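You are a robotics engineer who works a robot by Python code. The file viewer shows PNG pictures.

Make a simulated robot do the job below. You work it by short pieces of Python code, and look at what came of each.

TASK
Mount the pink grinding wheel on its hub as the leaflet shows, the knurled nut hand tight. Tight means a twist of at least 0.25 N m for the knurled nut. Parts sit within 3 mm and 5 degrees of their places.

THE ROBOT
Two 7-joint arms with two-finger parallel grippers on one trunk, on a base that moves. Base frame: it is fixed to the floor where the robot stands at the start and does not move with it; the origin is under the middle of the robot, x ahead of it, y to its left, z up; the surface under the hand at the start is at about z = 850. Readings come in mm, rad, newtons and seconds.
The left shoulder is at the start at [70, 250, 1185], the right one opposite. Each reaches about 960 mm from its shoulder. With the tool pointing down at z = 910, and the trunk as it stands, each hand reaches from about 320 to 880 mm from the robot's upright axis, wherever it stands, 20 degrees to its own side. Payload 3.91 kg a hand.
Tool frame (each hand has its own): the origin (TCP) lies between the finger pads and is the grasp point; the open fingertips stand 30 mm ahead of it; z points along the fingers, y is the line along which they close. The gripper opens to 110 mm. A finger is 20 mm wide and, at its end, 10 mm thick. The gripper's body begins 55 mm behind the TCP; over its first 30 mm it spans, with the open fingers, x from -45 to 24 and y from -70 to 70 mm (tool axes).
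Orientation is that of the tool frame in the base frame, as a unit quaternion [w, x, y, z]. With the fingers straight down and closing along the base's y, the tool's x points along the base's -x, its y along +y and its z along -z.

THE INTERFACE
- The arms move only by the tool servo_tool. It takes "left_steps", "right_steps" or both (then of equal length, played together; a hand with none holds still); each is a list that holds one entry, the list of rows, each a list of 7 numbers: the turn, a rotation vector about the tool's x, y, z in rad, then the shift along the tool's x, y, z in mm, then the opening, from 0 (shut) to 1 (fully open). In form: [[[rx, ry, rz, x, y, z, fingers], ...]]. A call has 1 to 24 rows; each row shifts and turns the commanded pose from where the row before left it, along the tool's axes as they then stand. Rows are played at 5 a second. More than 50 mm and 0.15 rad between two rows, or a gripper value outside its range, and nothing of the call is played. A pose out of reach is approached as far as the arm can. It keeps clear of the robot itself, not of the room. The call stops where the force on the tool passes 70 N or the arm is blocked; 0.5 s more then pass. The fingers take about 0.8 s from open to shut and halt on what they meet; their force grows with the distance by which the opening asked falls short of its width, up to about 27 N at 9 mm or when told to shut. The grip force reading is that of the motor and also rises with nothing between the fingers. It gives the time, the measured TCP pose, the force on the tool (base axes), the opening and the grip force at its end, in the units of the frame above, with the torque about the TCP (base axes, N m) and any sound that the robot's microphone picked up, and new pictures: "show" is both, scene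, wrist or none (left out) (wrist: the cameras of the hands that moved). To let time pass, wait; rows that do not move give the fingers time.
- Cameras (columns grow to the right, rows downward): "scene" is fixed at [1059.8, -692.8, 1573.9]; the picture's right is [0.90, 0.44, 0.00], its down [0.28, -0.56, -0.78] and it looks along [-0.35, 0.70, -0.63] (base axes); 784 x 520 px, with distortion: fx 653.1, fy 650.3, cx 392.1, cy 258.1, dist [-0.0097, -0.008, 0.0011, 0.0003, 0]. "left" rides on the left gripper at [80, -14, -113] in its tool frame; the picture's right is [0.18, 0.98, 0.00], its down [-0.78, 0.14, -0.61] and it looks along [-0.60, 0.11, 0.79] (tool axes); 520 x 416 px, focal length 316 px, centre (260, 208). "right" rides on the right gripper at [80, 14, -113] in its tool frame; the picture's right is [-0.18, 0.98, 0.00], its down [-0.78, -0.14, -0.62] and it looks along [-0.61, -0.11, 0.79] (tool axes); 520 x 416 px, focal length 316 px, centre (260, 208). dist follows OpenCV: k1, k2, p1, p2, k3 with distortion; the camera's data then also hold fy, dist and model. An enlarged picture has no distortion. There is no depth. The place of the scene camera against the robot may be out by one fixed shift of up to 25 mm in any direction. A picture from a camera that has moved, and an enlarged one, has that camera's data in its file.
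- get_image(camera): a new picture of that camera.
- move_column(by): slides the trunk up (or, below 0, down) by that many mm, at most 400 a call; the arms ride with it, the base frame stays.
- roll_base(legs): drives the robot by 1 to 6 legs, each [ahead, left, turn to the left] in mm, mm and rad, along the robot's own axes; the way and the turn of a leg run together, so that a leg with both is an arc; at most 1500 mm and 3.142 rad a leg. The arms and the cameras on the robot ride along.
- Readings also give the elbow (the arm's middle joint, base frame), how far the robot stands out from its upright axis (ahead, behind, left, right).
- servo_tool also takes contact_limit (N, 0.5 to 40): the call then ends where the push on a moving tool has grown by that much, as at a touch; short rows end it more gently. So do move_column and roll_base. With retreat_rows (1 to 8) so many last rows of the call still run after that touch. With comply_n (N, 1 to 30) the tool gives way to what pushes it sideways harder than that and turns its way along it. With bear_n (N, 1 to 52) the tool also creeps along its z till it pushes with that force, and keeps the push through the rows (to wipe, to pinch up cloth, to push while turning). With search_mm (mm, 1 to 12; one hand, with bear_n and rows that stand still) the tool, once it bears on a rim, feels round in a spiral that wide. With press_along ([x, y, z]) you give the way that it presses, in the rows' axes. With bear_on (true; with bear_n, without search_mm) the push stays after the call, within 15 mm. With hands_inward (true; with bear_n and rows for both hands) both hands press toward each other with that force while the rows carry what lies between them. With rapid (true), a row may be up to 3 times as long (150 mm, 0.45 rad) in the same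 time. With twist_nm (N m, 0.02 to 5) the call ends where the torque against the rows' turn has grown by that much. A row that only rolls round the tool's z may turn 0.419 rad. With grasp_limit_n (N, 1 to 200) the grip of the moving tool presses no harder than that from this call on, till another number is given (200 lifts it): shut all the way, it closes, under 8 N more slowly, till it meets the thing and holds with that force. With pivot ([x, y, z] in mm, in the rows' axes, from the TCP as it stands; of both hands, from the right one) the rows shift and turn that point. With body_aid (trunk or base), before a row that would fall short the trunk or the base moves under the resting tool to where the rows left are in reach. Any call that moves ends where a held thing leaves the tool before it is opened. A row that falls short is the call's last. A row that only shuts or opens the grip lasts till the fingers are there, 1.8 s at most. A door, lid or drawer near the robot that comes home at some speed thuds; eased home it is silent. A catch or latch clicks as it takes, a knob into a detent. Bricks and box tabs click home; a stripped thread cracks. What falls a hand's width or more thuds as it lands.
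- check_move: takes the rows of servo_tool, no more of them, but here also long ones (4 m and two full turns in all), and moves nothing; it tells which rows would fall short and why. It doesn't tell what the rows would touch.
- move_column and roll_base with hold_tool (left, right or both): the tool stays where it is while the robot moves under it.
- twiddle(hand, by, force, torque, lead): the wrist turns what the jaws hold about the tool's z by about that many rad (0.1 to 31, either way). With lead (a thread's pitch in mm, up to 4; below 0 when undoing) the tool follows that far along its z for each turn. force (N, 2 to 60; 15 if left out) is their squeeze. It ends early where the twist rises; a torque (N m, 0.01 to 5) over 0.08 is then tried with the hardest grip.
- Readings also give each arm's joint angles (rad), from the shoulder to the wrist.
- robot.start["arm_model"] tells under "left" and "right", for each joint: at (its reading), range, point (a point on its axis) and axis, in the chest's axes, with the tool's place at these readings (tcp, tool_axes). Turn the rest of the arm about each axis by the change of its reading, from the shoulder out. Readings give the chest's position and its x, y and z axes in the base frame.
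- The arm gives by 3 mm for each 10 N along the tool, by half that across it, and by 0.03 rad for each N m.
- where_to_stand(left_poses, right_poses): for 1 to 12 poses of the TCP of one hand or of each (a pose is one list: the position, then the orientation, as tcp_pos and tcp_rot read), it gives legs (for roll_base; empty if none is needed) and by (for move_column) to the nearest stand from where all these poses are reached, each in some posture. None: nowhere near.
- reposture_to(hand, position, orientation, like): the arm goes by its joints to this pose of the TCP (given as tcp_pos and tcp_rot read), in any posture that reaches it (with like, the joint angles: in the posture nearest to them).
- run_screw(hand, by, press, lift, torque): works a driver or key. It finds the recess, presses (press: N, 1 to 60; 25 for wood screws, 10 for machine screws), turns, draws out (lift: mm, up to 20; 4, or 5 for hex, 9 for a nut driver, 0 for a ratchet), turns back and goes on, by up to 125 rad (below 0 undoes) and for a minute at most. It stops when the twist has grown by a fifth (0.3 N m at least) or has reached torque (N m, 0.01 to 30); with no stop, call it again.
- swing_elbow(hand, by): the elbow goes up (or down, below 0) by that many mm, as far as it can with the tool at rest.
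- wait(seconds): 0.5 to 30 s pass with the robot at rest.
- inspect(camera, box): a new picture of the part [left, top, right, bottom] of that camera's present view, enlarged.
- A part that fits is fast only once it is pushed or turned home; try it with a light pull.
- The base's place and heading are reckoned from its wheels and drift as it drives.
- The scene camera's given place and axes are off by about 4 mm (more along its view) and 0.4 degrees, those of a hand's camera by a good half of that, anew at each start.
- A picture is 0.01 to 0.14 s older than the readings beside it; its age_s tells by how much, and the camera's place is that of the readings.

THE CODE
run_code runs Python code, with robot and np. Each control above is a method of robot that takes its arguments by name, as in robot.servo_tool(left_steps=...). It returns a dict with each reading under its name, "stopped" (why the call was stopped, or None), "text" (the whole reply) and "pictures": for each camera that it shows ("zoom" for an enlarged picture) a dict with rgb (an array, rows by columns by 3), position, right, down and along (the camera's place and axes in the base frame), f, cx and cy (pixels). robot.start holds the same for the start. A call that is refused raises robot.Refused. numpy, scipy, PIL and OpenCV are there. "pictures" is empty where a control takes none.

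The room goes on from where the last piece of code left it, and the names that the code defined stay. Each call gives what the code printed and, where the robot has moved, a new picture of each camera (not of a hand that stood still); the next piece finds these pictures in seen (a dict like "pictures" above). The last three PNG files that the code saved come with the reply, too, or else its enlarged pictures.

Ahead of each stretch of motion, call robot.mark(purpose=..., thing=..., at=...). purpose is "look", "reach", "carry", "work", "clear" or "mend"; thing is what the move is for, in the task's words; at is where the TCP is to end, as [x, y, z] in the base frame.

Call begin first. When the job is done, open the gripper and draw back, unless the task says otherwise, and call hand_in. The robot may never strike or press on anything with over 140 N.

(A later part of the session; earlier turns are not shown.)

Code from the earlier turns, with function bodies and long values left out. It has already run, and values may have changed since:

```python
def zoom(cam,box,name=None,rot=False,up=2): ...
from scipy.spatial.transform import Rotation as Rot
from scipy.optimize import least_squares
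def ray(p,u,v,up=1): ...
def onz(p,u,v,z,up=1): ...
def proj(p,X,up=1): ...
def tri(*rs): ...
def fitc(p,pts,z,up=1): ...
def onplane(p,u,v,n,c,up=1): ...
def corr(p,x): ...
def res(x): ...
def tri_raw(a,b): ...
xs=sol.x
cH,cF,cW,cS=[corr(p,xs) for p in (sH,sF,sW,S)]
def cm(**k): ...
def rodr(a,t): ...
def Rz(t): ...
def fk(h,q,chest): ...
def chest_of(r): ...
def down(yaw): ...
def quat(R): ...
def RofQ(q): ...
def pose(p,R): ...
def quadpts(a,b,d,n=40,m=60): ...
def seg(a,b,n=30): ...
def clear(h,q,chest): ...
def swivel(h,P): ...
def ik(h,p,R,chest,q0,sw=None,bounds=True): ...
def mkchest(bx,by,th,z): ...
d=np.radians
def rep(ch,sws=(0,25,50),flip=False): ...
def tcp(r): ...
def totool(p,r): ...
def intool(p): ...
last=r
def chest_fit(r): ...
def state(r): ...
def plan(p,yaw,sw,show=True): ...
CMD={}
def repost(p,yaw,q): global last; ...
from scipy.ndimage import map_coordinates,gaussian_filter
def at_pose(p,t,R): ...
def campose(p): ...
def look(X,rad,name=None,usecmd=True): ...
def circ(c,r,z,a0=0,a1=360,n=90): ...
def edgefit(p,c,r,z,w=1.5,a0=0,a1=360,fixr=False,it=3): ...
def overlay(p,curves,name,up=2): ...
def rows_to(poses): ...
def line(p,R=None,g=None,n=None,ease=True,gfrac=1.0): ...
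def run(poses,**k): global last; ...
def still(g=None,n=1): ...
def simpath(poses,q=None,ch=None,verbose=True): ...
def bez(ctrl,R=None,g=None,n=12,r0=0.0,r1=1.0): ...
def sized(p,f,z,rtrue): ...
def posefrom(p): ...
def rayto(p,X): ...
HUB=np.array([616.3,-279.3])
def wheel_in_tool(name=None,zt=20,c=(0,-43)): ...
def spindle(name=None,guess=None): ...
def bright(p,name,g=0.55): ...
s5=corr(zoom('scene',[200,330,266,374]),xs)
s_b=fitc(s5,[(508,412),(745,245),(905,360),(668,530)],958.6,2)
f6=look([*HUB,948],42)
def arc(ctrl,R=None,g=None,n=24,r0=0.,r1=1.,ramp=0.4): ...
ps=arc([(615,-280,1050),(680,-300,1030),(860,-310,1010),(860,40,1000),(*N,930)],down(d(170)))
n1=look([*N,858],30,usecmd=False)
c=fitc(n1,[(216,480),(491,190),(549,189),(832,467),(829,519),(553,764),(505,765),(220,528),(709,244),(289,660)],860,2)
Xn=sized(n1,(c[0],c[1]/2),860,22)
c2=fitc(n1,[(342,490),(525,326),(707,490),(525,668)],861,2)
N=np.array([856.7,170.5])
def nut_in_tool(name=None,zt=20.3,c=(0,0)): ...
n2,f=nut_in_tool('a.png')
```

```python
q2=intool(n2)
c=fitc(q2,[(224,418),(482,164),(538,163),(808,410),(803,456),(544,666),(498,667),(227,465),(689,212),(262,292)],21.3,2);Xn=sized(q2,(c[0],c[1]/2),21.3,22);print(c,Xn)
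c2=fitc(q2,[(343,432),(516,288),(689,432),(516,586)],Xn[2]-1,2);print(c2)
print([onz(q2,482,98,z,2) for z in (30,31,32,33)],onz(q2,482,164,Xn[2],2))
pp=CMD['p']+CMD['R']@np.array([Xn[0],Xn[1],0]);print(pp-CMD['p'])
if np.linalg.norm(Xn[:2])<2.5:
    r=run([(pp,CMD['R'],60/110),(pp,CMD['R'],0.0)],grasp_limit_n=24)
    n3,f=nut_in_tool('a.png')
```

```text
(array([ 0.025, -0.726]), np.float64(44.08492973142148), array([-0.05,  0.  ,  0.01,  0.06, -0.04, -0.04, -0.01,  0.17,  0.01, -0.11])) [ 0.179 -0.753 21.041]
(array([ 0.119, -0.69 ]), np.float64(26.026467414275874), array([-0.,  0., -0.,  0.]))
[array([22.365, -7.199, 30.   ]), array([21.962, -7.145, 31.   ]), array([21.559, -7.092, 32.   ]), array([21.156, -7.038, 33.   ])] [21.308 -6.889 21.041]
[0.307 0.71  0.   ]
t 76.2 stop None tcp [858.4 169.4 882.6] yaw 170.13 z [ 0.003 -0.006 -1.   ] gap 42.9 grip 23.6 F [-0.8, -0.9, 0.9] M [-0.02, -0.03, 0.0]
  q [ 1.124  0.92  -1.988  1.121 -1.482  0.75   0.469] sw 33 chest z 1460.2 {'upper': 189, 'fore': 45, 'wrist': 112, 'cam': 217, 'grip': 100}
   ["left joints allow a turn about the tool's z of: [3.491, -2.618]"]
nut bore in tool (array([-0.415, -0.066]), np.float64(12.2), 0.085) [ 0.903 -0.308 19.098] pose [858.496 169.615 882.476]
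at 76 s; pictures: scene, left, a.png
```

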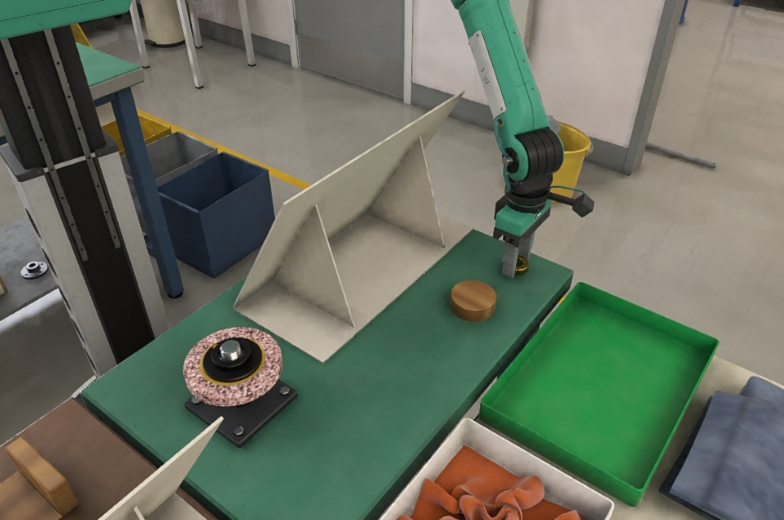

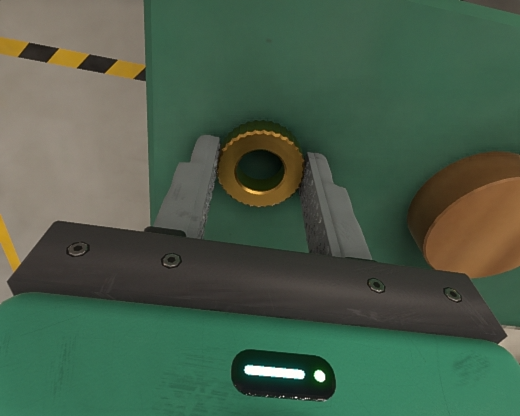

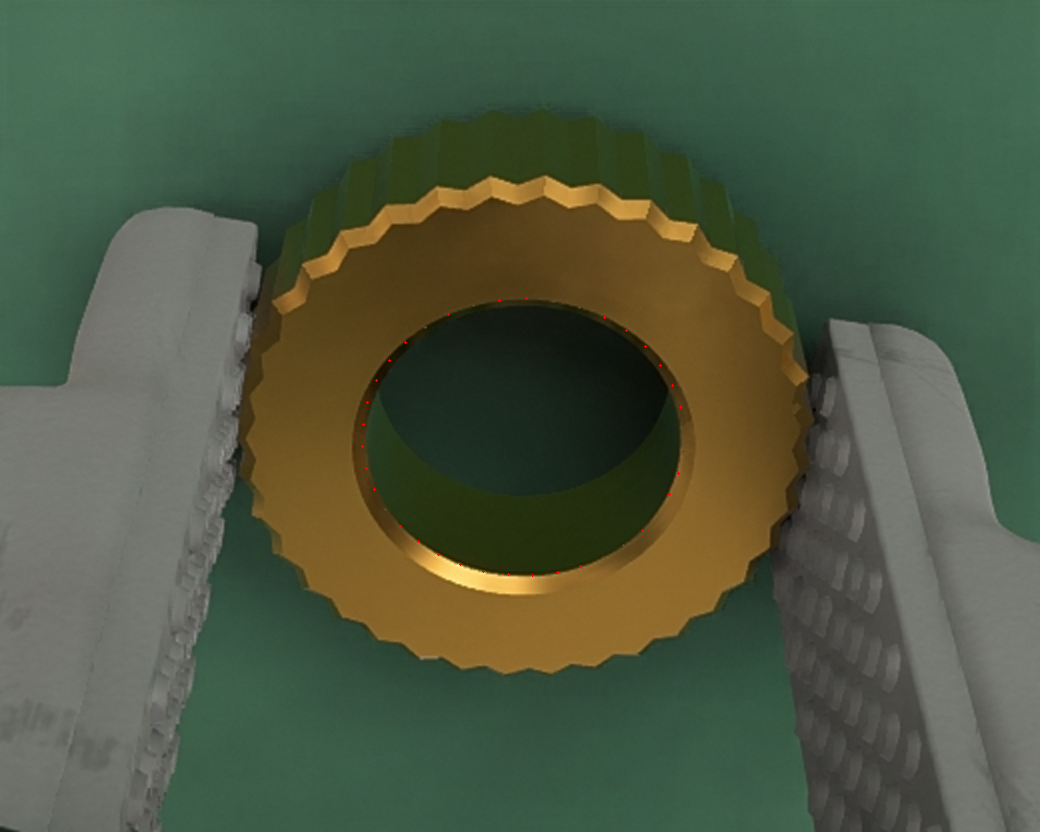

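```python
q3=intool(n3)
c2=fitc(q3,[(352,441),(524,298),(696,441),(524,595)],20.3,2);NT=sized(q3,(c2[0],c2[1]/2),20.3,13.01);print(c2,NT)
CMD['p']=posefrom(n3)[0]
RN=down(d(190));TN=np.array([615.8,-279.4])-(RN@NT)[:2]
ps=arc([(860,170,1000),(850,0,1010),(850,-320,1020),(680,-295,1025),(*TN,1002)],RN)
print(np.array([p for p,_,_ in ps]).round()[::2]);m=np.linalg.norm(np.array(rows_to(ps))[:,3:6],axis=1).max();print(m)
simpath(ps);tx=robot.check_move(left_steps=[rows_to(ps)])['text'];print(tx)
```

```text
(array([-0.753,  0.079]), np.float64(26.0896708122243), array([-0.04,  0.04, -0.04,  0.03])) [-0.537  0.039 19.944]
[[ 859.  170.  885.]
 [ 859.  167.  903.]
 [ 858.  150.  935.]
 [ 856.  105.  966.]
 [ 849.   35.  988.]
 [ 836.  -51. 1002.]
 [ 814. -136. 1011.]
 [ 776. -215. 1016.]
 [ 724. -267. 1016.]
 [ 672. -284. 1013.]
 [ 636. -283. 1007.]
 [ 618. -280. 1003.]]
44.21450083308111
sim [ 1.347  0.252 -1.996  1.572 -1.814  1.102  2.023] sw 12 {'upper': 190, 'fore': 47, 'wrist': 74, 'cam': 80, 'grip': 44} 0.0
every row is in reach
at 76 s; pictures: scene
```

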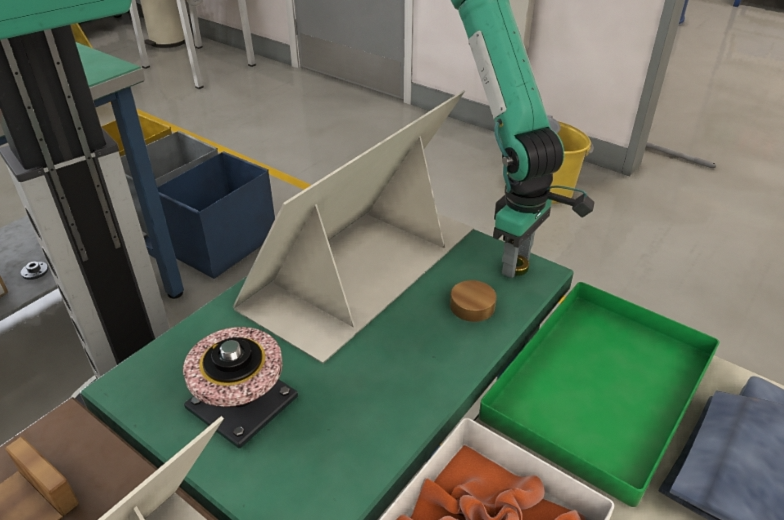

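```python
robot.mark(purpose='carry',thing='knurled nut',at=[*TN,991])
run(ps)
n4=look(CMD['p']+[0,0,-35],50,usecmd=False);bright(n4,'a.png',0.7)
t,R=posefrom(n4);print(t,R[:,2])
sn=corr(zoom('scene',[195,315,270,365]),xs);bright(sn,'b.png',0.7)
```

```text
t 82.1 stop None tcp [ 617.  -278.7 1002.4] yaw -169.79 z [ 0.002  0.    -1.   ] gap 42.9 grip 23.5 F [0.2, -0.7, -1.1] M [-0.02, -0.03, 0.01]
  q [ 1.365  0.25  -2.021  1.58  -1.808  1.082  2.037] sw 14 chest z 1462.6 {'upper': 202, 'fore': 83, 'wrist': 73, 'cam': 79, 'grip': 44}
   ["left joints allow a turn about the tool's z of: [5.061, -1.047]"]
[ 617.209 -278.248 1003.13 ] [ 0.003 -0.    -1.   ]
at 82 s; pictures: scene, left, a.png, b.png
```

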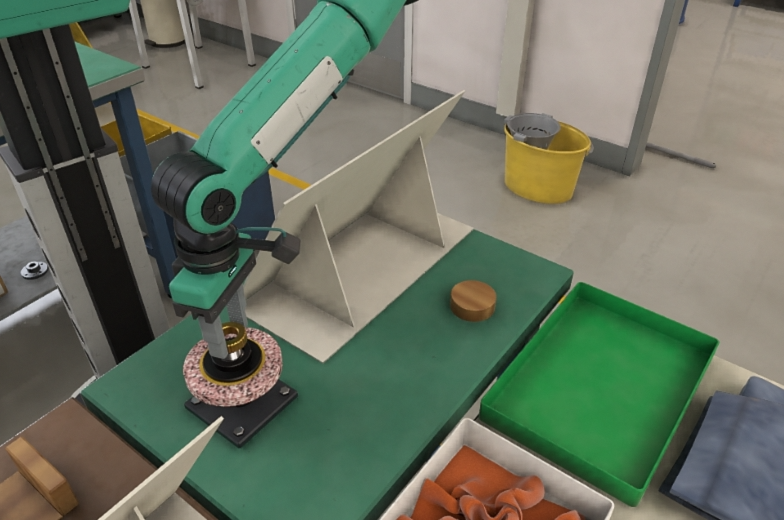

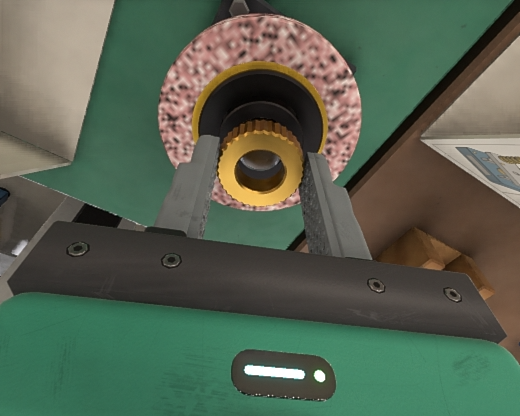

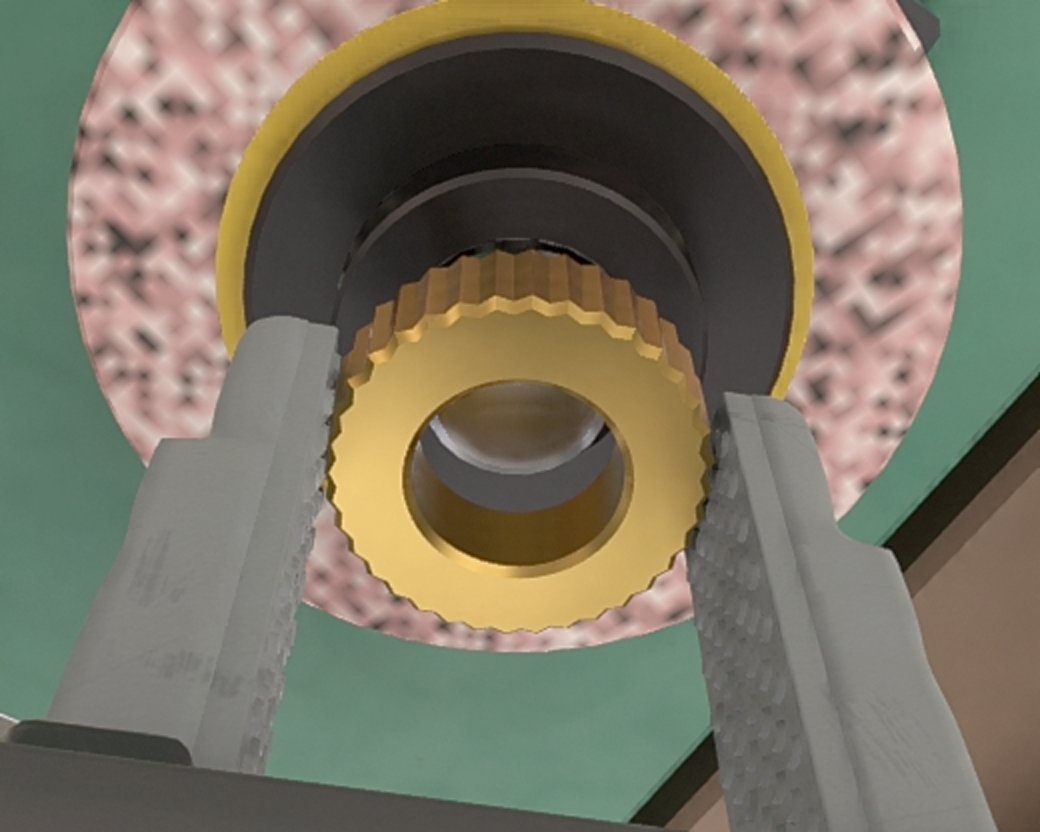

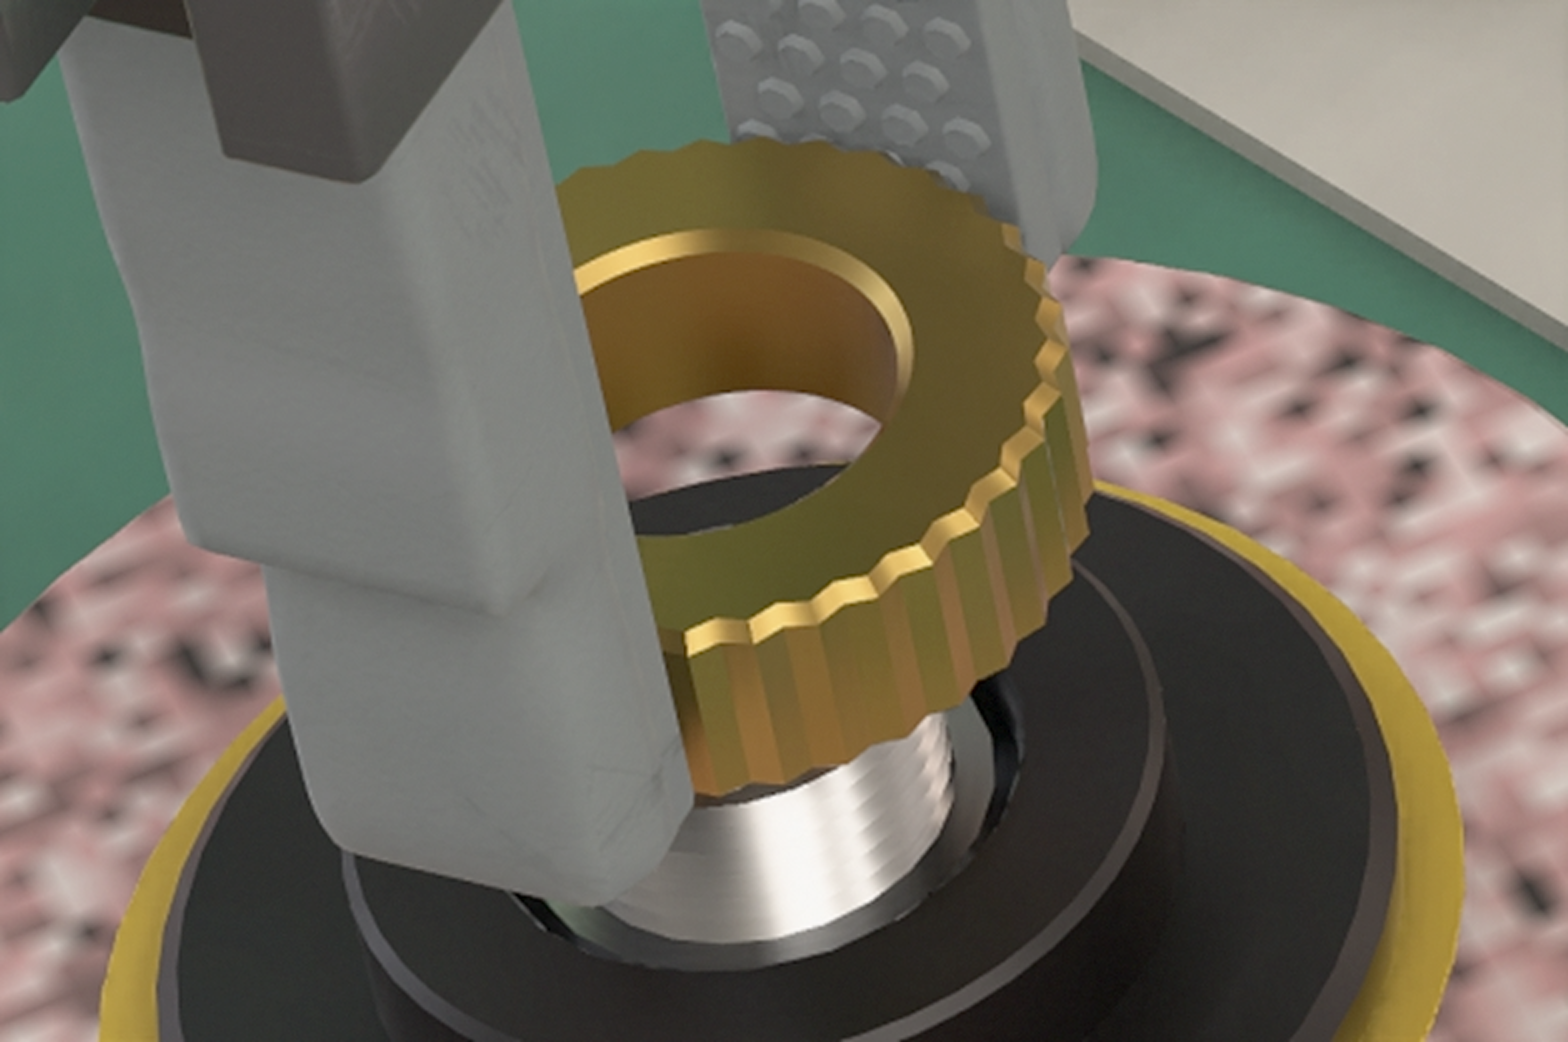

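```python
zt=t[2]-20.1
na=fitc(n4,[(403,477),(519,379),(634,477),(519,578)],zt,2);print('nut hand',na)
nb=fitc(sn,[(578,268),(740,229),(914,350),(660,536),(850,463),(860,260)],zt-0.6,2);print('nut scene',nb)
def fitr(p,pts,z,r,c):
    P=np.array([onz(p,u,v,z,2)[:2] for u,v in pts]);s=least_squares(lambda x:np.linalg.norm(P-x,axis=1)-r,c);return s.x,s.fun
sa=fitr(n4,[(431,422),(470,463),(519,474),(570,463),(606,428)],957.7,11.95,HUB);print('spindle hand',sa)
y4=edgefit(n4,HUB,42,933,3,-80,100);y6=edgefit(f6,HUB,42,933,2.5,-100,80);t6=fitc(f6,[(411,494),(520,403),(629,494),(520,586)],959.2,2)
print(y4,y6,t6,'spindle via blotter',y4[0]+t6[0]-y6[0])
print('boss',edgefit(n4,HUB,25,947.3,1.0,-60,80,fixr=True))
print('scene spindle',s_b[0])
Nc=tri(rayto(n4,[*na[0],zt]),rayto(sn,[*nb[0],zt-0.6]));Sc=tri(rayto(n4,[*sa[0],959.2]),rayto(s5,[*s_b[0],958.6]));print(Nc,Sc,Sc[0]-Nc[0])
```

```text
nut hand (array([ 616.709, -278.399]), np.float64(25.76826651354703), array([-0.02,  0.02, -0.02,  0.01]))
nut scene (array([ 617.239, -278.888]), np.float64(25.960607465293492), array([ 0.01, -0.11,  0.1 ,  0.09, -0.18,  0.09]))
spindle hand (array([ 614.644, -279.459]), array([ 0.17 ,  0.051, -0.22 ,  0.067,  0.163]))
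(array([ 614.349, -278.746]), np.float64(41.83), 0.091) (array([ 614.03 , -278.968]), np.float64(41.88), 0.084) (array([ 614.494, -279.11 ]), np.float64(20.881731825317114), array([ 0.01, -0.01,  0.01, -0.01])) spindle via blotter [ 614.813 -278.887]
boss (array([ 614.806, -279.15 ]), 25, 0.03)
scene spindle [ 615.721 -279.452]
(array([ 616.522, -278.524,  982.032]), [array([-0.3, -0.1,  0.2]), array([ 0.3,  0.1, -0.2])]) (array([ 615.003, -279.387,  958.603]), [array([-0.5, -0.1,  0.3]), array([ 0.5,  0.1, -0.3])]) [ -1.52   -0.864 -23.429]
at 82 s; pictures: none, as the robot has not moved
```

```python
tg=CMD['p'][:2]+[-1.5,-0.7]
run(bez([(*tg,999),(*tg,994),(*tg,984)],n=10),contact_limit=5)
n5=look(CMD['p']+[0,0,-30],50,usecmd=False);bright(n5,'a.png',0.7)
t,R=posefrom(n5);print(t,R[:,2]);print('nut',t+R@NT,'boss',edgefit(n5,HUB,25,947.3,1.5,-60,80,fixr=True),edgefit(n5,HUB,42,933,3,-80,100))
sn=corr(zoom('scene',[195,320,270,370]),xs);bright(sn,'b.png',0.7)
```

```text
t 84.2 stop stopped in row 8 (left hand): the force on the tool changed by as much as was asked; the commanded pose now lies on the row's line, as far along as the tool got tcp [ 615.3 -279.3  993. ] yaw -169.90 z [ 0.004  0.    -1.   ] gap 42.9 grip 23.3 F [-0.6, 1.7, 0.5] M [-0.06, 0.0, -0.01]
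  q [ 1.346  0.241 -2.025  1.56  -1.822  1.072  2.037] sw 13 chest z 1462.5 {'upper': 196, 'fore': 75, 'wrist': 74, 'cam': 78, 'grip': 45}
   ["left joints allow a turn about the tool's z of: [5.061, -1.047]", "stopped in row 8 (left hand): the force on the tool changed by as much as was asked; the commanded pose now lies on the row's line, as far along as the tool got"]
[ 616.15  -279.744  992.165] [ 0.004  0.    -1.   ]
nut [ 615.703 -279.875  972.219] boss (array([ 615.518, -280.107]), 25, 0.048) (array([ 615.15, -279.66]), np.float64(41.82), 0.072)
at 84 s; pictures: scene, left, a.png, b.png
```

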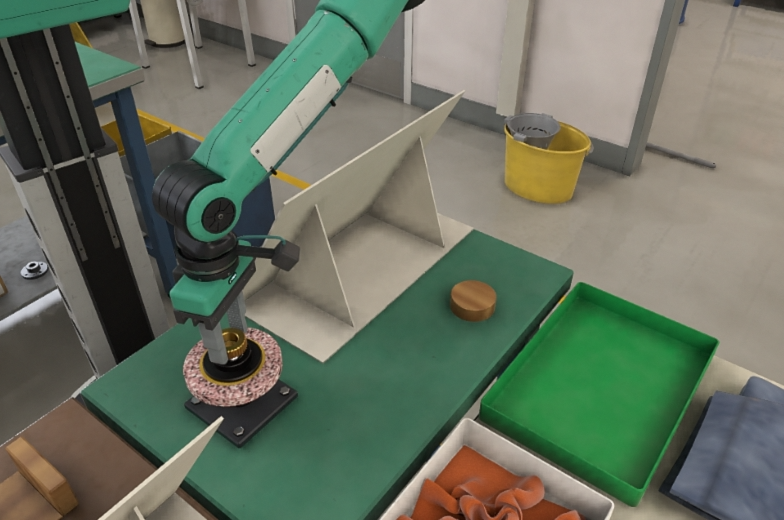

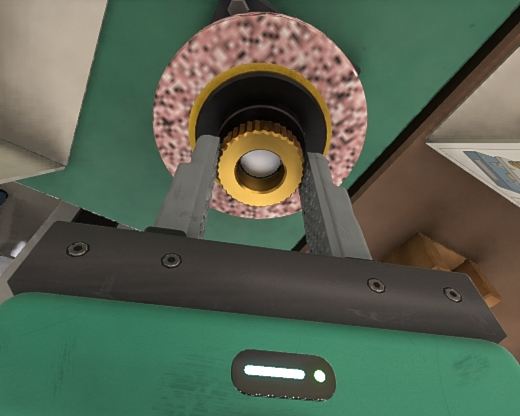

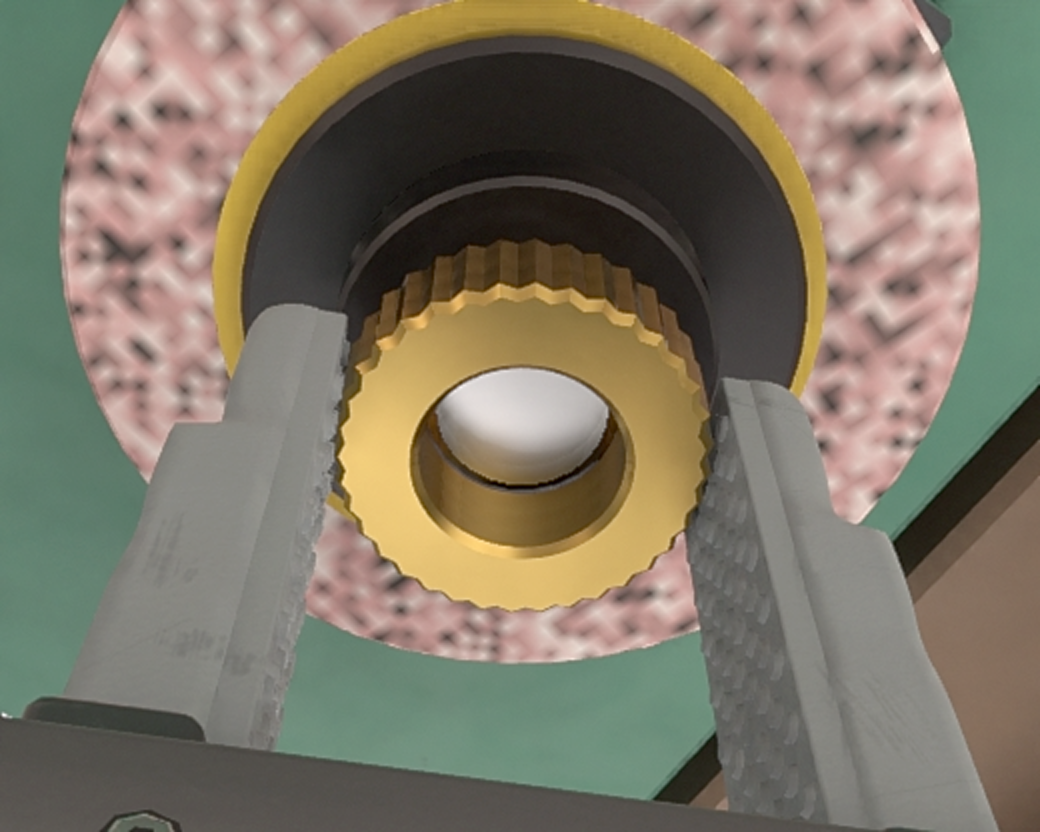

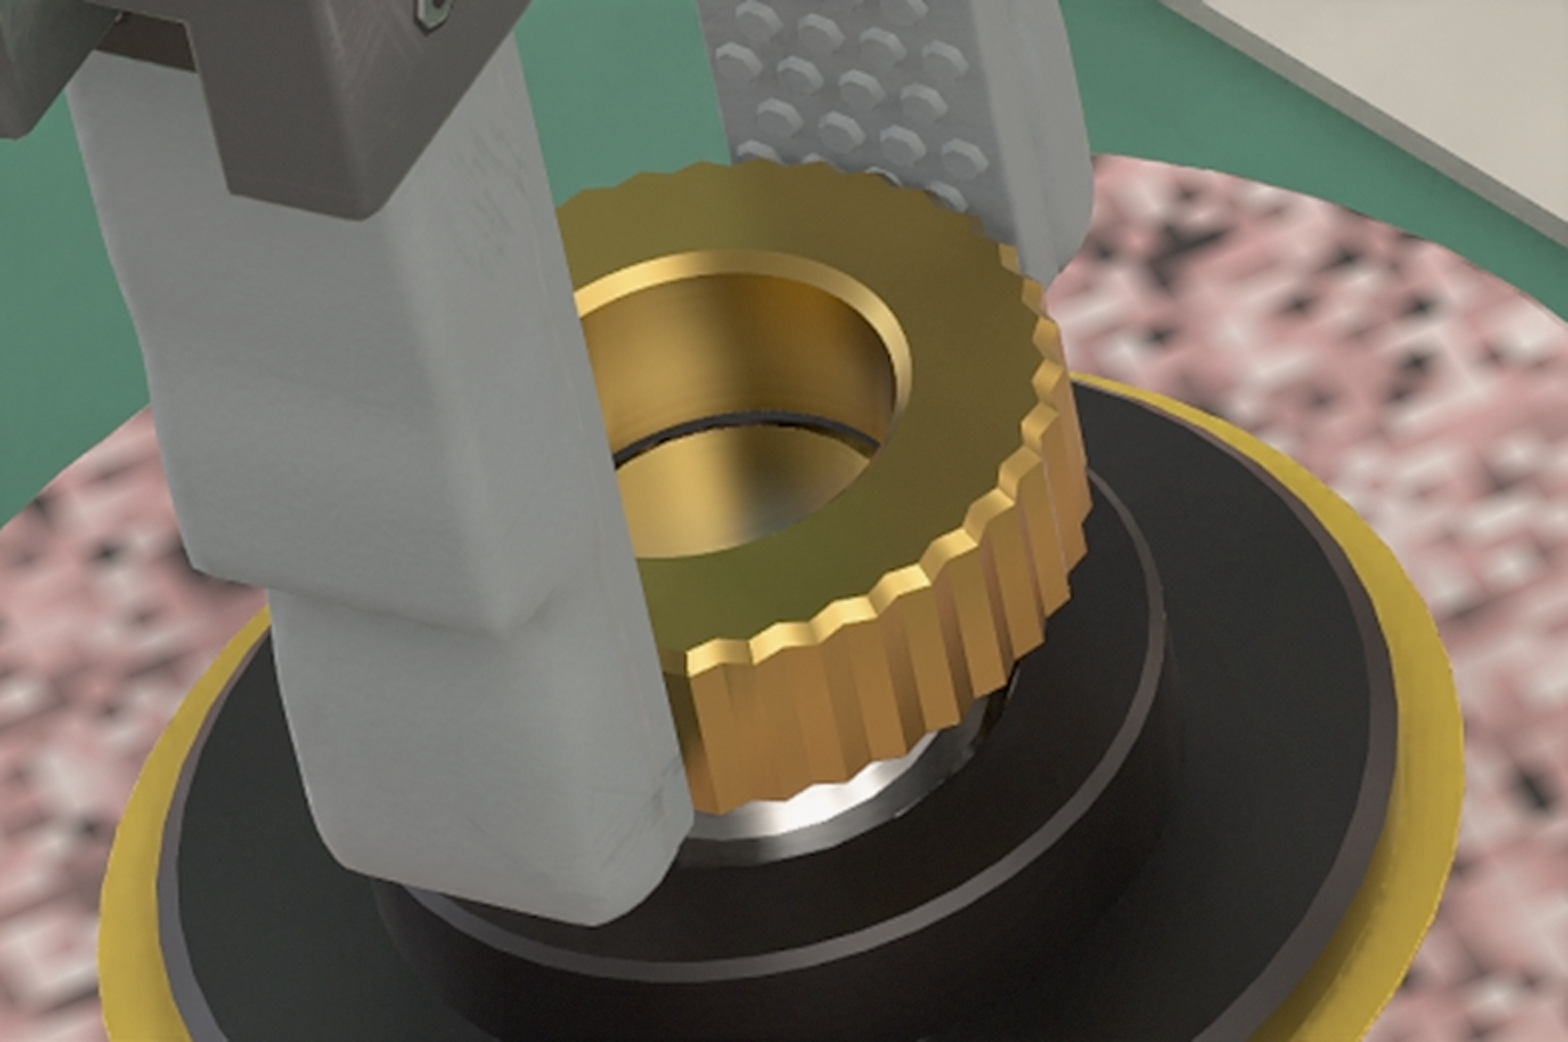

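```python
AX=np.array([615.72,-279.45])
def nut_z(name=None,z0=972):
    p=corr(zoom('scene',[195,322,270,372]),xs)
    im=gaussian_filter(p['rgb'].astype(float),(1,1,0));best=[]
    for z in np.arange(957,975,0.1):
        sc=0
        for r,dz,a0,a1 in((13,0,0,360),(12,-1,60,200)):
            A=proj(p,circ(AX,r-0.2,z+dz,a0,a1,120));B=proj(p,circ(AX,r+0.2,z+dz,a0,a1,120))
            df=np.array([map_coordinates(im[...,j],[A[:,1],A[:,0]],order=1)-map_coordinates(im[...,j],[B[:,1],B[:,0]],order=1) for j in range(3)])
            sc+=np.minimum(np.linalg.norm(df,axis=0),25).mean()*(a1-a0)/360
        best.append((sc,z))
    z=max(best)[1];print('nut top z (scene) %.1f score %.1f'%(z,max(best)[0]))
    if name: overlay(p,[circ(AX,13,z,n=40)],name,1.5)
    return z
nut_z()
def roll(total,n,g,dz=0):
    tm=(np.arange(n)+.5)/n;v=np.minimum(1,np.minimum(tm,1-tm)/0.12);v=v/v.sum()
    return [[0,0,float(total*x),0,0,float(dz*x),g] for x in v]
def raw(rows,**k):
    global last
    r=robot.servo_tool(left_steps=[rows],**k);last=r;CMD['p'],CMD['R']=tcp(r);CMD['g']=rows[-1][6];state(r);return r
simpath([(CMD['p'],down(d(y)),0) for y in np.linspace(190,-40,16)])
robot.mark(purpose='work',thing='knurled nut',at=[*HUB,981])
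r=raw(roll(4.0,18,0.0),bear_n=5,twist_nm=0.4,pivot=[float(NT[0]),float(NT[1]),26.0])
nut_z('a.png');
```

```text
nut top z (scene) 971.5 score 20.8
sim [ 1.491  0.151 -2.237  1.556 -1.66   0.894 -1.954] sw 28 {'upper': 196, 'fore': 75, 'wrist': 74, 'cam': 79, 'grip': 45} 0.0
t 88.2 stop None tcp [ 616.  -278.1  990.4] yaw -39.01 z [ 0.  0. -1.] gap 42.1 grip 21.4 F [-0.9, 1.6, 2.8] M [-0.01, 0.03, 0.05]
  q [ 1.463  0.169 -2.201  1.555 -1.696  0.923 -1.936] sw 25 chest z 1462.6 {'upper': 237, 'fore': 81, 'wrist': 72, 'cam': 84, 'grip': 46}
   ["left joints allow a turn about the tool's z of: [1.047, -5.061]"]
nut top z (scene) 970.2 score 30.0
at 88 s; pictures: scene, left, a.png
```

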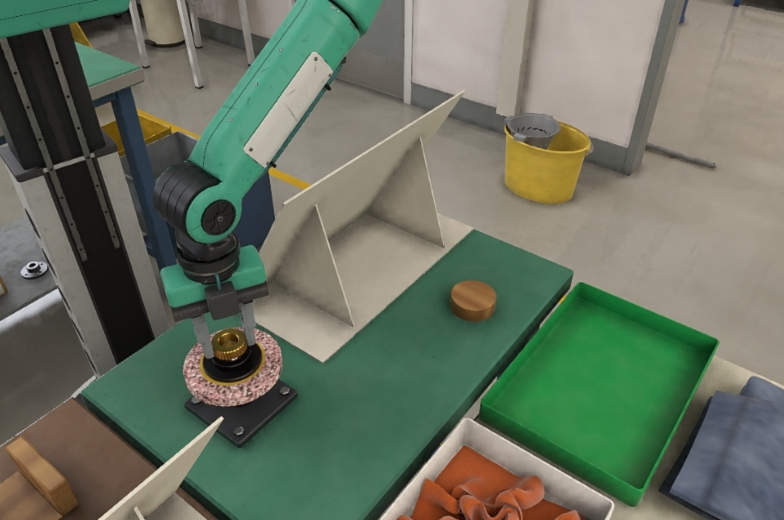

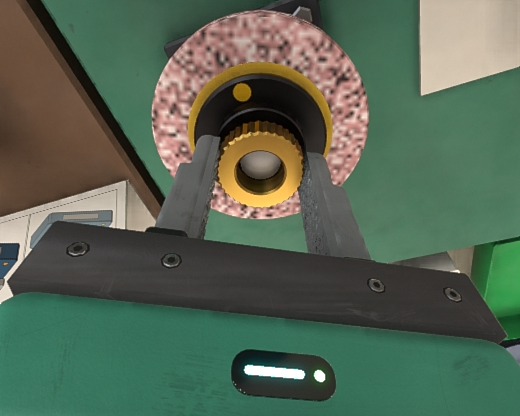

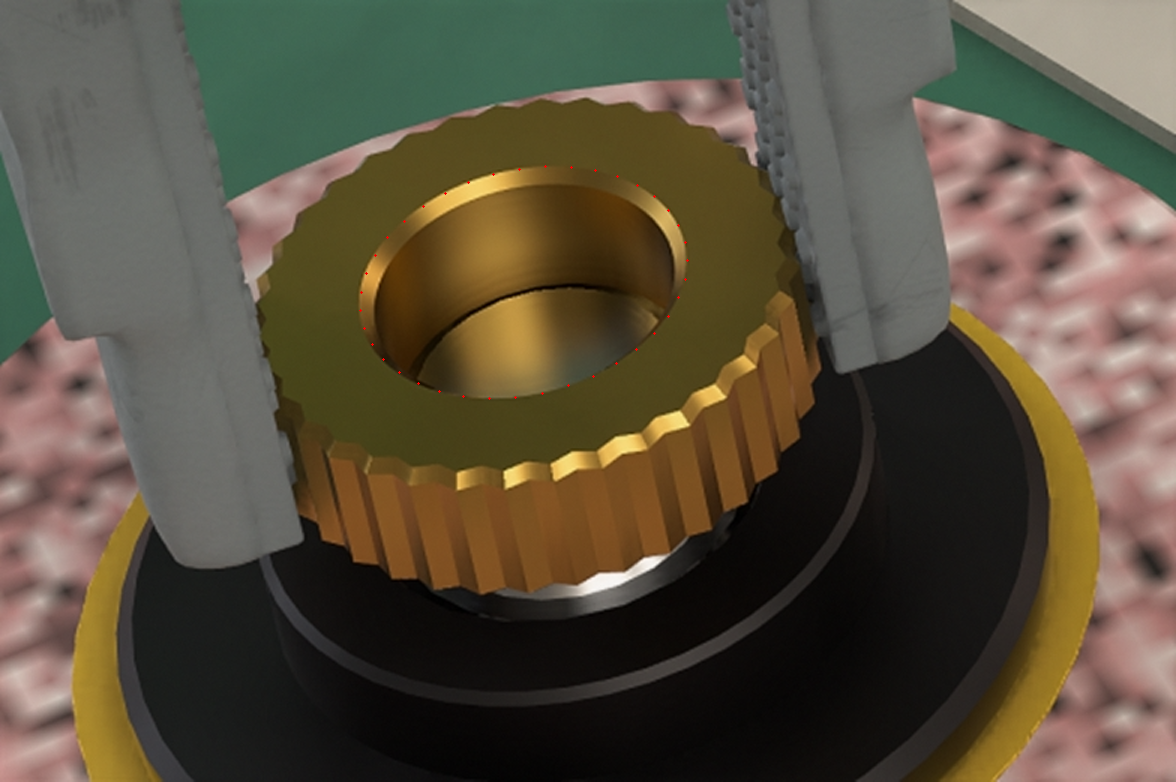

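```python
PV=[float(NT[0]),float(NT[1]),0.0]
def back(a=4.0):
    g=53/110
    return raw([[0,0,0,0,0,0,g]]+roll(-a,int(np.ceil(a/0.36)),g)+[[0,0,0,0,0,0,0.0]],pivot=PV)
def turn(a=4.0,n=12,tw=0.25):
    return raw(roll(a,n,0.0,dz=a/np.pi),twist_nm=tw,pivot=PV)
for i in range(2):
    r=back()
    if r['stopped']:break
    r=turn();z=nut_z('a.png')
    if r['stopped']:break
```

```text
t 93.0 stop None tcp [ 614.6 -279.9  988.2] yaw -169.67 z [ 0.002  0.    -1.   ] gap 43.2 grip 22.6 F [-0.9, 0.5, -0.2] M [0.14, 0.0, 0.04]
  q [ 1.255  0.274 -1.908  1.553 -1.901  1.159  2.005] sw 6 chest z 1462.2 {'upper': 163, 'fore': 65, 'wrist': 74, 'cam': 78, 'grip': 46}
   ["left joints allow a turn about the tool's z of: [5.061, -1.047]"]
t 95.8 stop None tcp [ 615.8 -279.8  986.1] yaw -39.01 z [ 0.  0. -1.] gap 43.2 grip 21.6 F [1.5, -1.9, 0.0] M [-0.04, 0.0, 0.07]
  q [ 1.452  0.171 -2.196  1.55  -1.709  0.925 -1.937] sw 25 chest z 1463.0 {'upper': 232, 'fore': 79, 'wrist': 74, 'cam': 84, 'grip': 49}
   ["left joints allow a turn about the tool's z of: [1.047, -5.061]"]
nut top z (scene) 968.9 score 30.5
t 99.7 stop None tcp [ 614.6 -279.1  989.1] yaw -169.90 z [ 0.    -0.004 -1.   ] gap 43.1 grip 23.3 F [0.0, -3.3, 0.0] M [0.0, -0.03, 0.02]
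  q [ 1.26   0.276 -1.916  1.557 -1.897  1.148  2.004] sw 6 chest z 1462.2 {'upper': 166, 'fore': 65, 'wrist': 73, 'cam': 77, 'grip': 45}
   ["left joints allow a turn about the tool's z of: [5.061, -1.047]"]
t 102.5 stop None tcp [ 615.5 -279.9  986.9] yaw -39.37 z [ 0.002 -0.001 -1.   ] gap 43.0 grip 23.3 F [3.6, 1.0, -0.3] M [-0.06, 0.01, 0.05]
  q [ 1.464  0.162 -2.213  1.552 -1.696  0.911 -1.934] sw 26 chest z 1463.4 {'upper': 237, 'fore': 80, 'wrist': 74, 'cam': 85, 'grip': 49}
   ["left joints allow a turn about the tool's z of: [1.047, -5.061]"]
nut top z (scene) 967.7 score 30.7
at 103 s; pictures: scene, left, a.png
```

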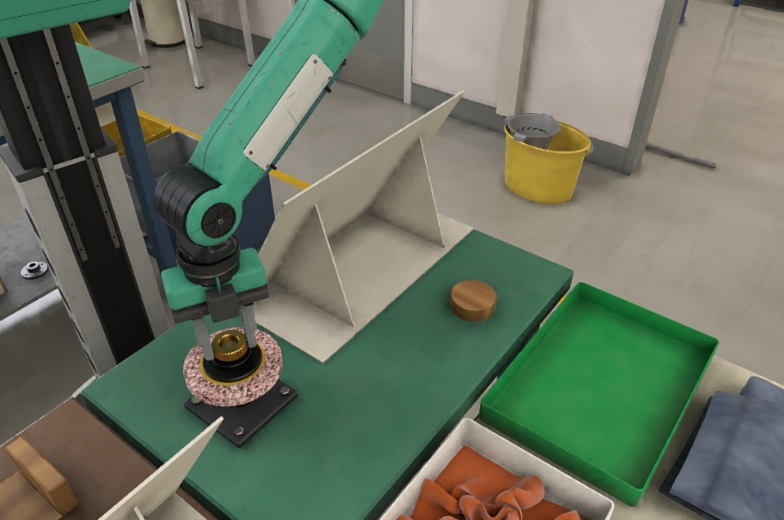

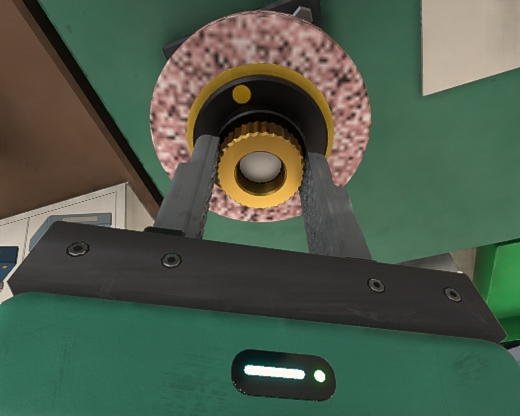

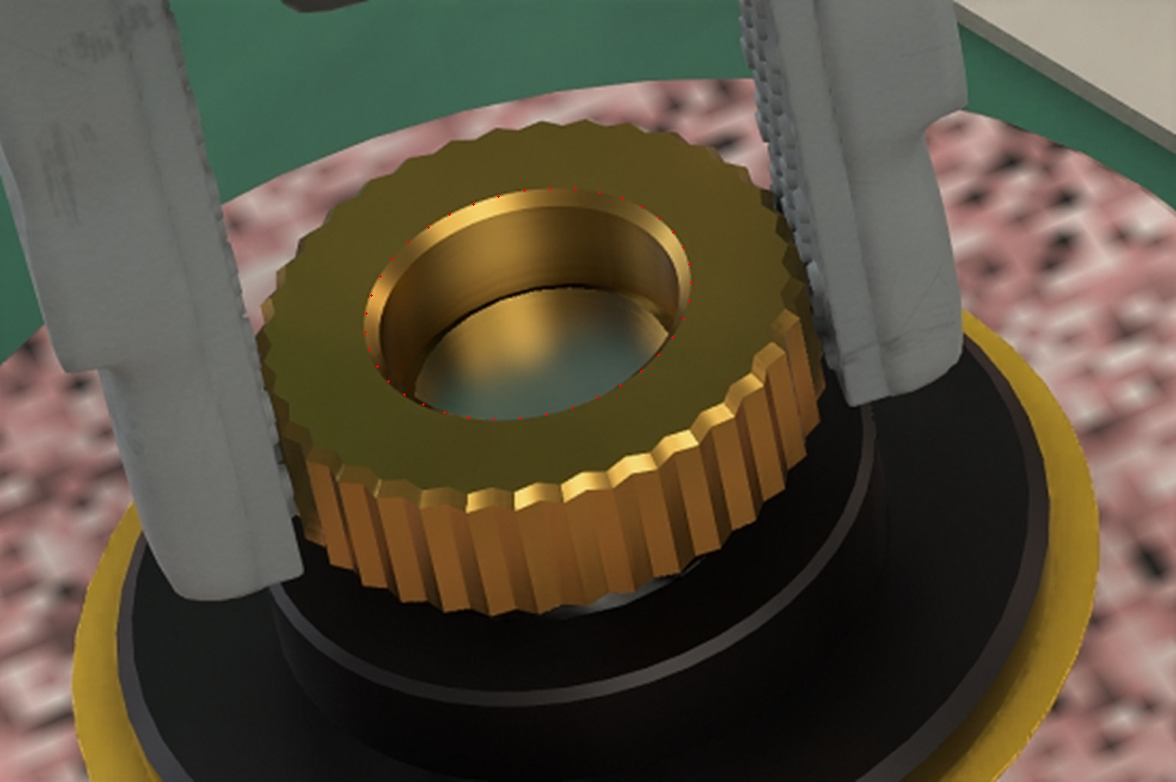

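```python
def back(a=4.0,up=0.0):
    g=53/110
    return raw([[0,0,0,0,0,0,g]]+roll(-a,int(np.ceil(a/0.36)),g,dz=-up)+[[0,0,0,0,0,0,0.0]],pivot=PV)
for i in range(4):
    r=back(up=0.7 if i==0 else 0)
    if r['stopped'] or np.linalg.norm(r['left_ft_force'])>12 or clear('left',np.array(r['left_joint angles']),chest_fit(r))['fore']<35:break
    r=turn();z=nut_z('a.png')
    if r['stopped'] or np.linalg.norm(r['left_ft_force'])>12:break
```

```text
t 106.9 stop None tcp [ 616.1 -280.2  988.7] yaw -169.45 z [ 0.  0. -1.] gap 42.2 grip 23.7 F [0.4, 2.5, -0.1] M [-0.1, -0.06, -0.02]
  q [ 1.255  0.272 -1.913  1.548 -1.897  1.152  2.005] sw 6 chest z 1462.6 {'upper': 166, 'fore': 66, 'wrist': 74, 'cam': 79, 'grip': 46}
   ["left joints allow a turn about the tool's z of: [5.061, -1.047]"]
t 109.8 stop None tcp [ 615.2 -280.4  986.3] yaw -39.01 z [ 0.001  0.002 -1.   ] gap 42.2 grip 23.1 F [-1.3, 1.8, -0.6] M [0.01, 0.0, 0.05]
  q [ 1.461  0.162 -2.211  1.546 -1.695  0.911 -1.936] sw 26 chest z 1462.5 {'upper': 236, 'fore': 80, 'wrist': 74, 'cam': 85, 'grip': 49}
   ["left joints allow a turn about the tool's z of: [1.047, -5.061]"]
nut top z (scene) 966.4 score 30.7
t 113.7 stop None tcp [ 615.9 -280.4  988.4] yaw -169.90 z [ 0.002 -0.002 -1.   ] gap 43.4 grip 22.0 F [1.3, -3.6, -0.6] M [-0.01, 0.0, 0.03]
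  q [ 1.26   0.272 -1.922  1.553 -1.895  1.145  2.005] sw 7 chest z 1462.4 {'upper': 168, 'fore': 66, 'wrist': 74, 'cam': 80, 'grip': 46}
   ["left joints allow a turn about the tool's z of: [5.061, -1.047]"]
t 116.6 stop None tcp [ 615.6 -280.1  985.8] yaw -39.26 z [ 0.  0. -1.] gap 43.4 grip 22.0 F [0.1, 2.4, -0.4] M [-0.02, -0.02, 0.01]
  q [ 1.452  0.166 -2.203  1.545 -1.702  0.92  -1.939] sw 25 chest z 1461.7 {'upper': 234, 'fore': 79, 'wrist': 74, 'cam': 85, 'grip': 49}
   ["left joints allow a turn about the tool's z of: [1.047, -5.061]"]
nut top z (scene) 965.1 score 30.4
t 120.3 stop None tcp [ 615.4 -280.3  985.9] yaw -169.79 z [ 0.004  0.    -1.   ] gap 43.3 grip 21.8 F [-0.7, 1.1, -0.2] M [0.03, -0.01, 0.03]
  q [ 1.271  0.264 -1.936  1.548 -1.888  1.14   2.011] sw 8 chest z 1460.7 {'upper': 168, 'fore': 65, 'wrist': 75, 'cam': 79, 'grip': 47}
   ["left joints allow a turn about the tool's z of: [5.061, -1.047]"]
t 123.1 stop None tcp [ 616.1 -281.4  985.3] yaw -39.01 z [ 0.001 -0.003 -1.   ] gap 43.0 grip 23.9 F [2.4, 0.2, 0.3] M [-0.11, 0.02, 0.04]
  q [ 1.464  0.159 -2.222  1.548 -1.693  0.904 -1.93 ] sw 26 chest z 1461.2 {'upper': 238, 'fore': 81, 'wrist': 76, 'cam': 86, 'grip': 50}
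   ["left joints allow a turn about the tool's z of: [1.047, -5.061]"]
nut top z (scene) 963.8 score 30.9
t 127.6 stop None tcp [ 615.9 -281.4  985.7] yaw -169.90 z [ 0.004 -0.002 -1.   ] gap 42.9 grip 23.9 F [-0.6, 0.3, -0.3] M [0.17, -0.03, 0.07]
  q [ 1.258  0.267 -1.925  1.545 -1.897  1.143  2.004] sw 7 chest z 1461.3 {'upper': 166, 'fore': 65, 'wrist': 76, 'cam': 81, 'grip': 47}
   ["left joints allow a turn about the tool's z of: [5.061, -1.047]"]
t 130.4 stop None tcp [ 617.1 -279.6  984. ] yaw -38.90 z [-0.005 -0.002 -1.   ] gap 42.1 grip 23.4 F [1.4, -0.4, 0.4] M [-0.14, 0.12, 0.05]
  q [ 1.463  0.159 -2.224  1.545 -1.688  0.899 -1.936] sw 26 chest z 1461.4 {'upper': 238, 'fore': 78, 'wrist': 74, 'cam': 83, 'grip': 49}
   ["left joints allow a turn about the tool's z of: [1.047, -5.061]"]
nut top z (scene) 962.5 score 30.8
at 130 s; pictures: scene, left, a.png
```

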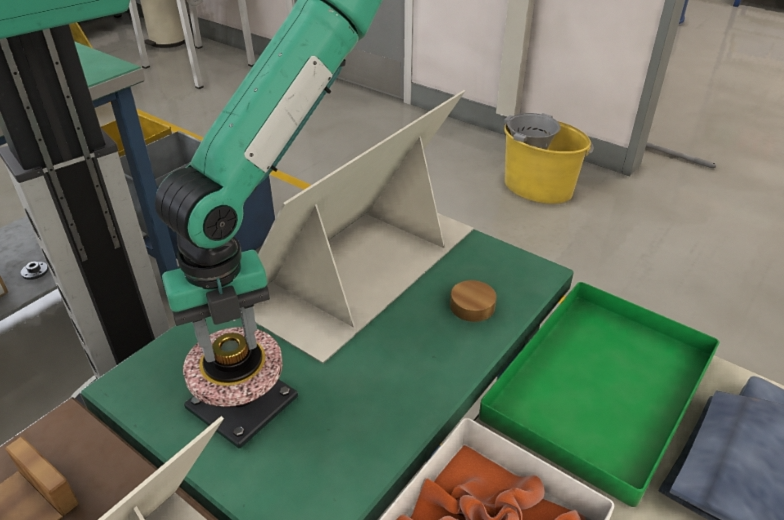

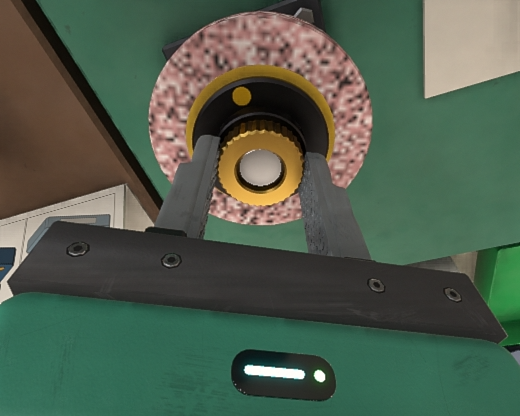

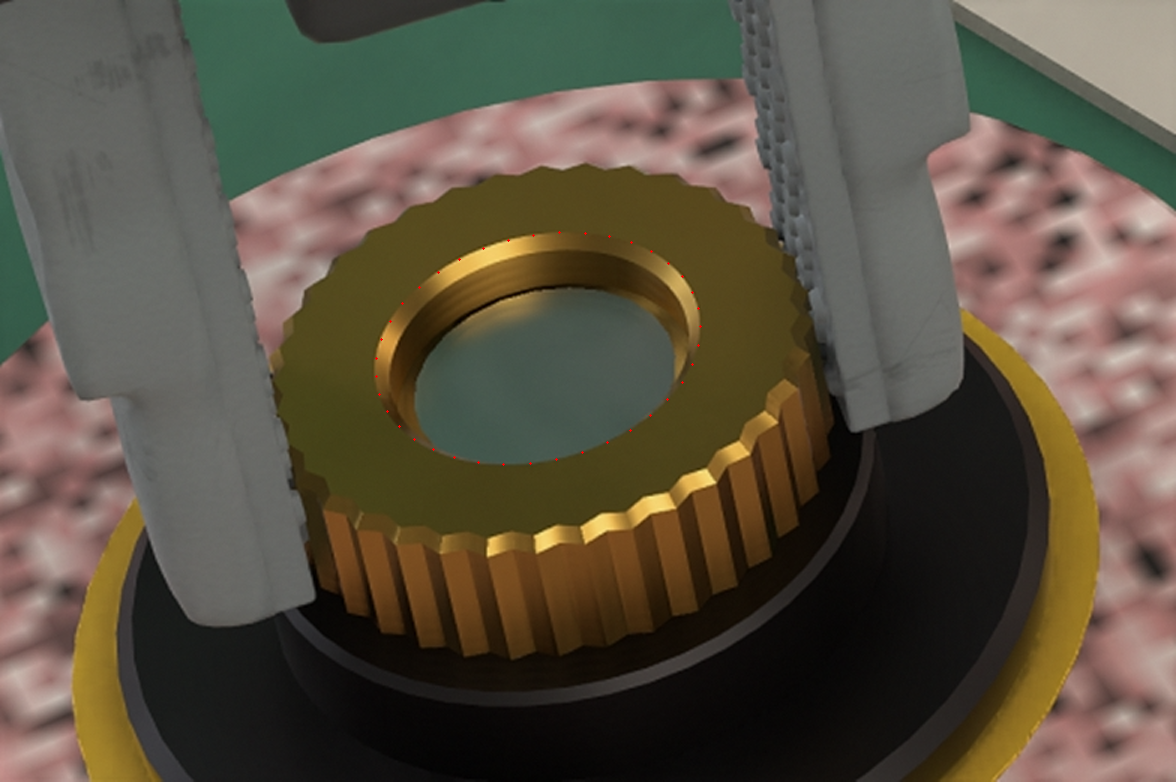

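```python
for i in range(3):
    r=back(up=-1.0 if i==0 else 0)
    if r['stopped'] or np.linalg.norm(r['left_ft_force'])>12:break
    r=turn(n=16 if i==0 else 24,tw=0.3);z=nut_z('a.png')
    if r['stopped'] or np.linalg.norm(r['left_ft_force'])>12:break
```

```text
t 134.5 stop None tcp [ 615.7 -278.5  983.8] yaw -169.67 z [ 0.002  0.002 -1.   ] gap 43.3 grip 24.1 F [-1.0, 1.3, 0.3] M [-0.09, 0.05, -0.06]
  q [ 1.262  0.264 -1.932  1.538 -1.89   1.138  2.002] sw 7 chest z 1463.1 {'upper': 166, 'fore': 62, 'wrist': 73, 'cam': 78, 'grip': 45}
   ["left joints allow a turn about the tool's z of: [5.061, -1.047]"]
t 136.1 stop stopped in row 6 (left hand): the torque grew by the amount asked; the commanded pose is now the measured one tcp [ 615.7 -279.   983.8] yaw 138.67 z [ 0. -0. -1.] gap 42.3 grip 21.4 F [1.0, 0.0, 0.4] M [-0.15, 0.0, -0.09]
  q [ 1.318  0.241 -2.012  1.539 -1.836  1.075  1.124] sw 12 chest z 1463.1 {'upper': 186, 'fore': 67, 'wrist': 73, 'cam': 115, 'grip': 50}
   ["left joints allow a turn about the tool's z of: [4.014, -1.92]", 'stopped in row 6 (left hand): the torque grew by the amount asked; the commanded pose is now the measured one']
nut top z (scene) 962.4 score 30.9
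at 136 s; pictures: scene, left, a.png
```

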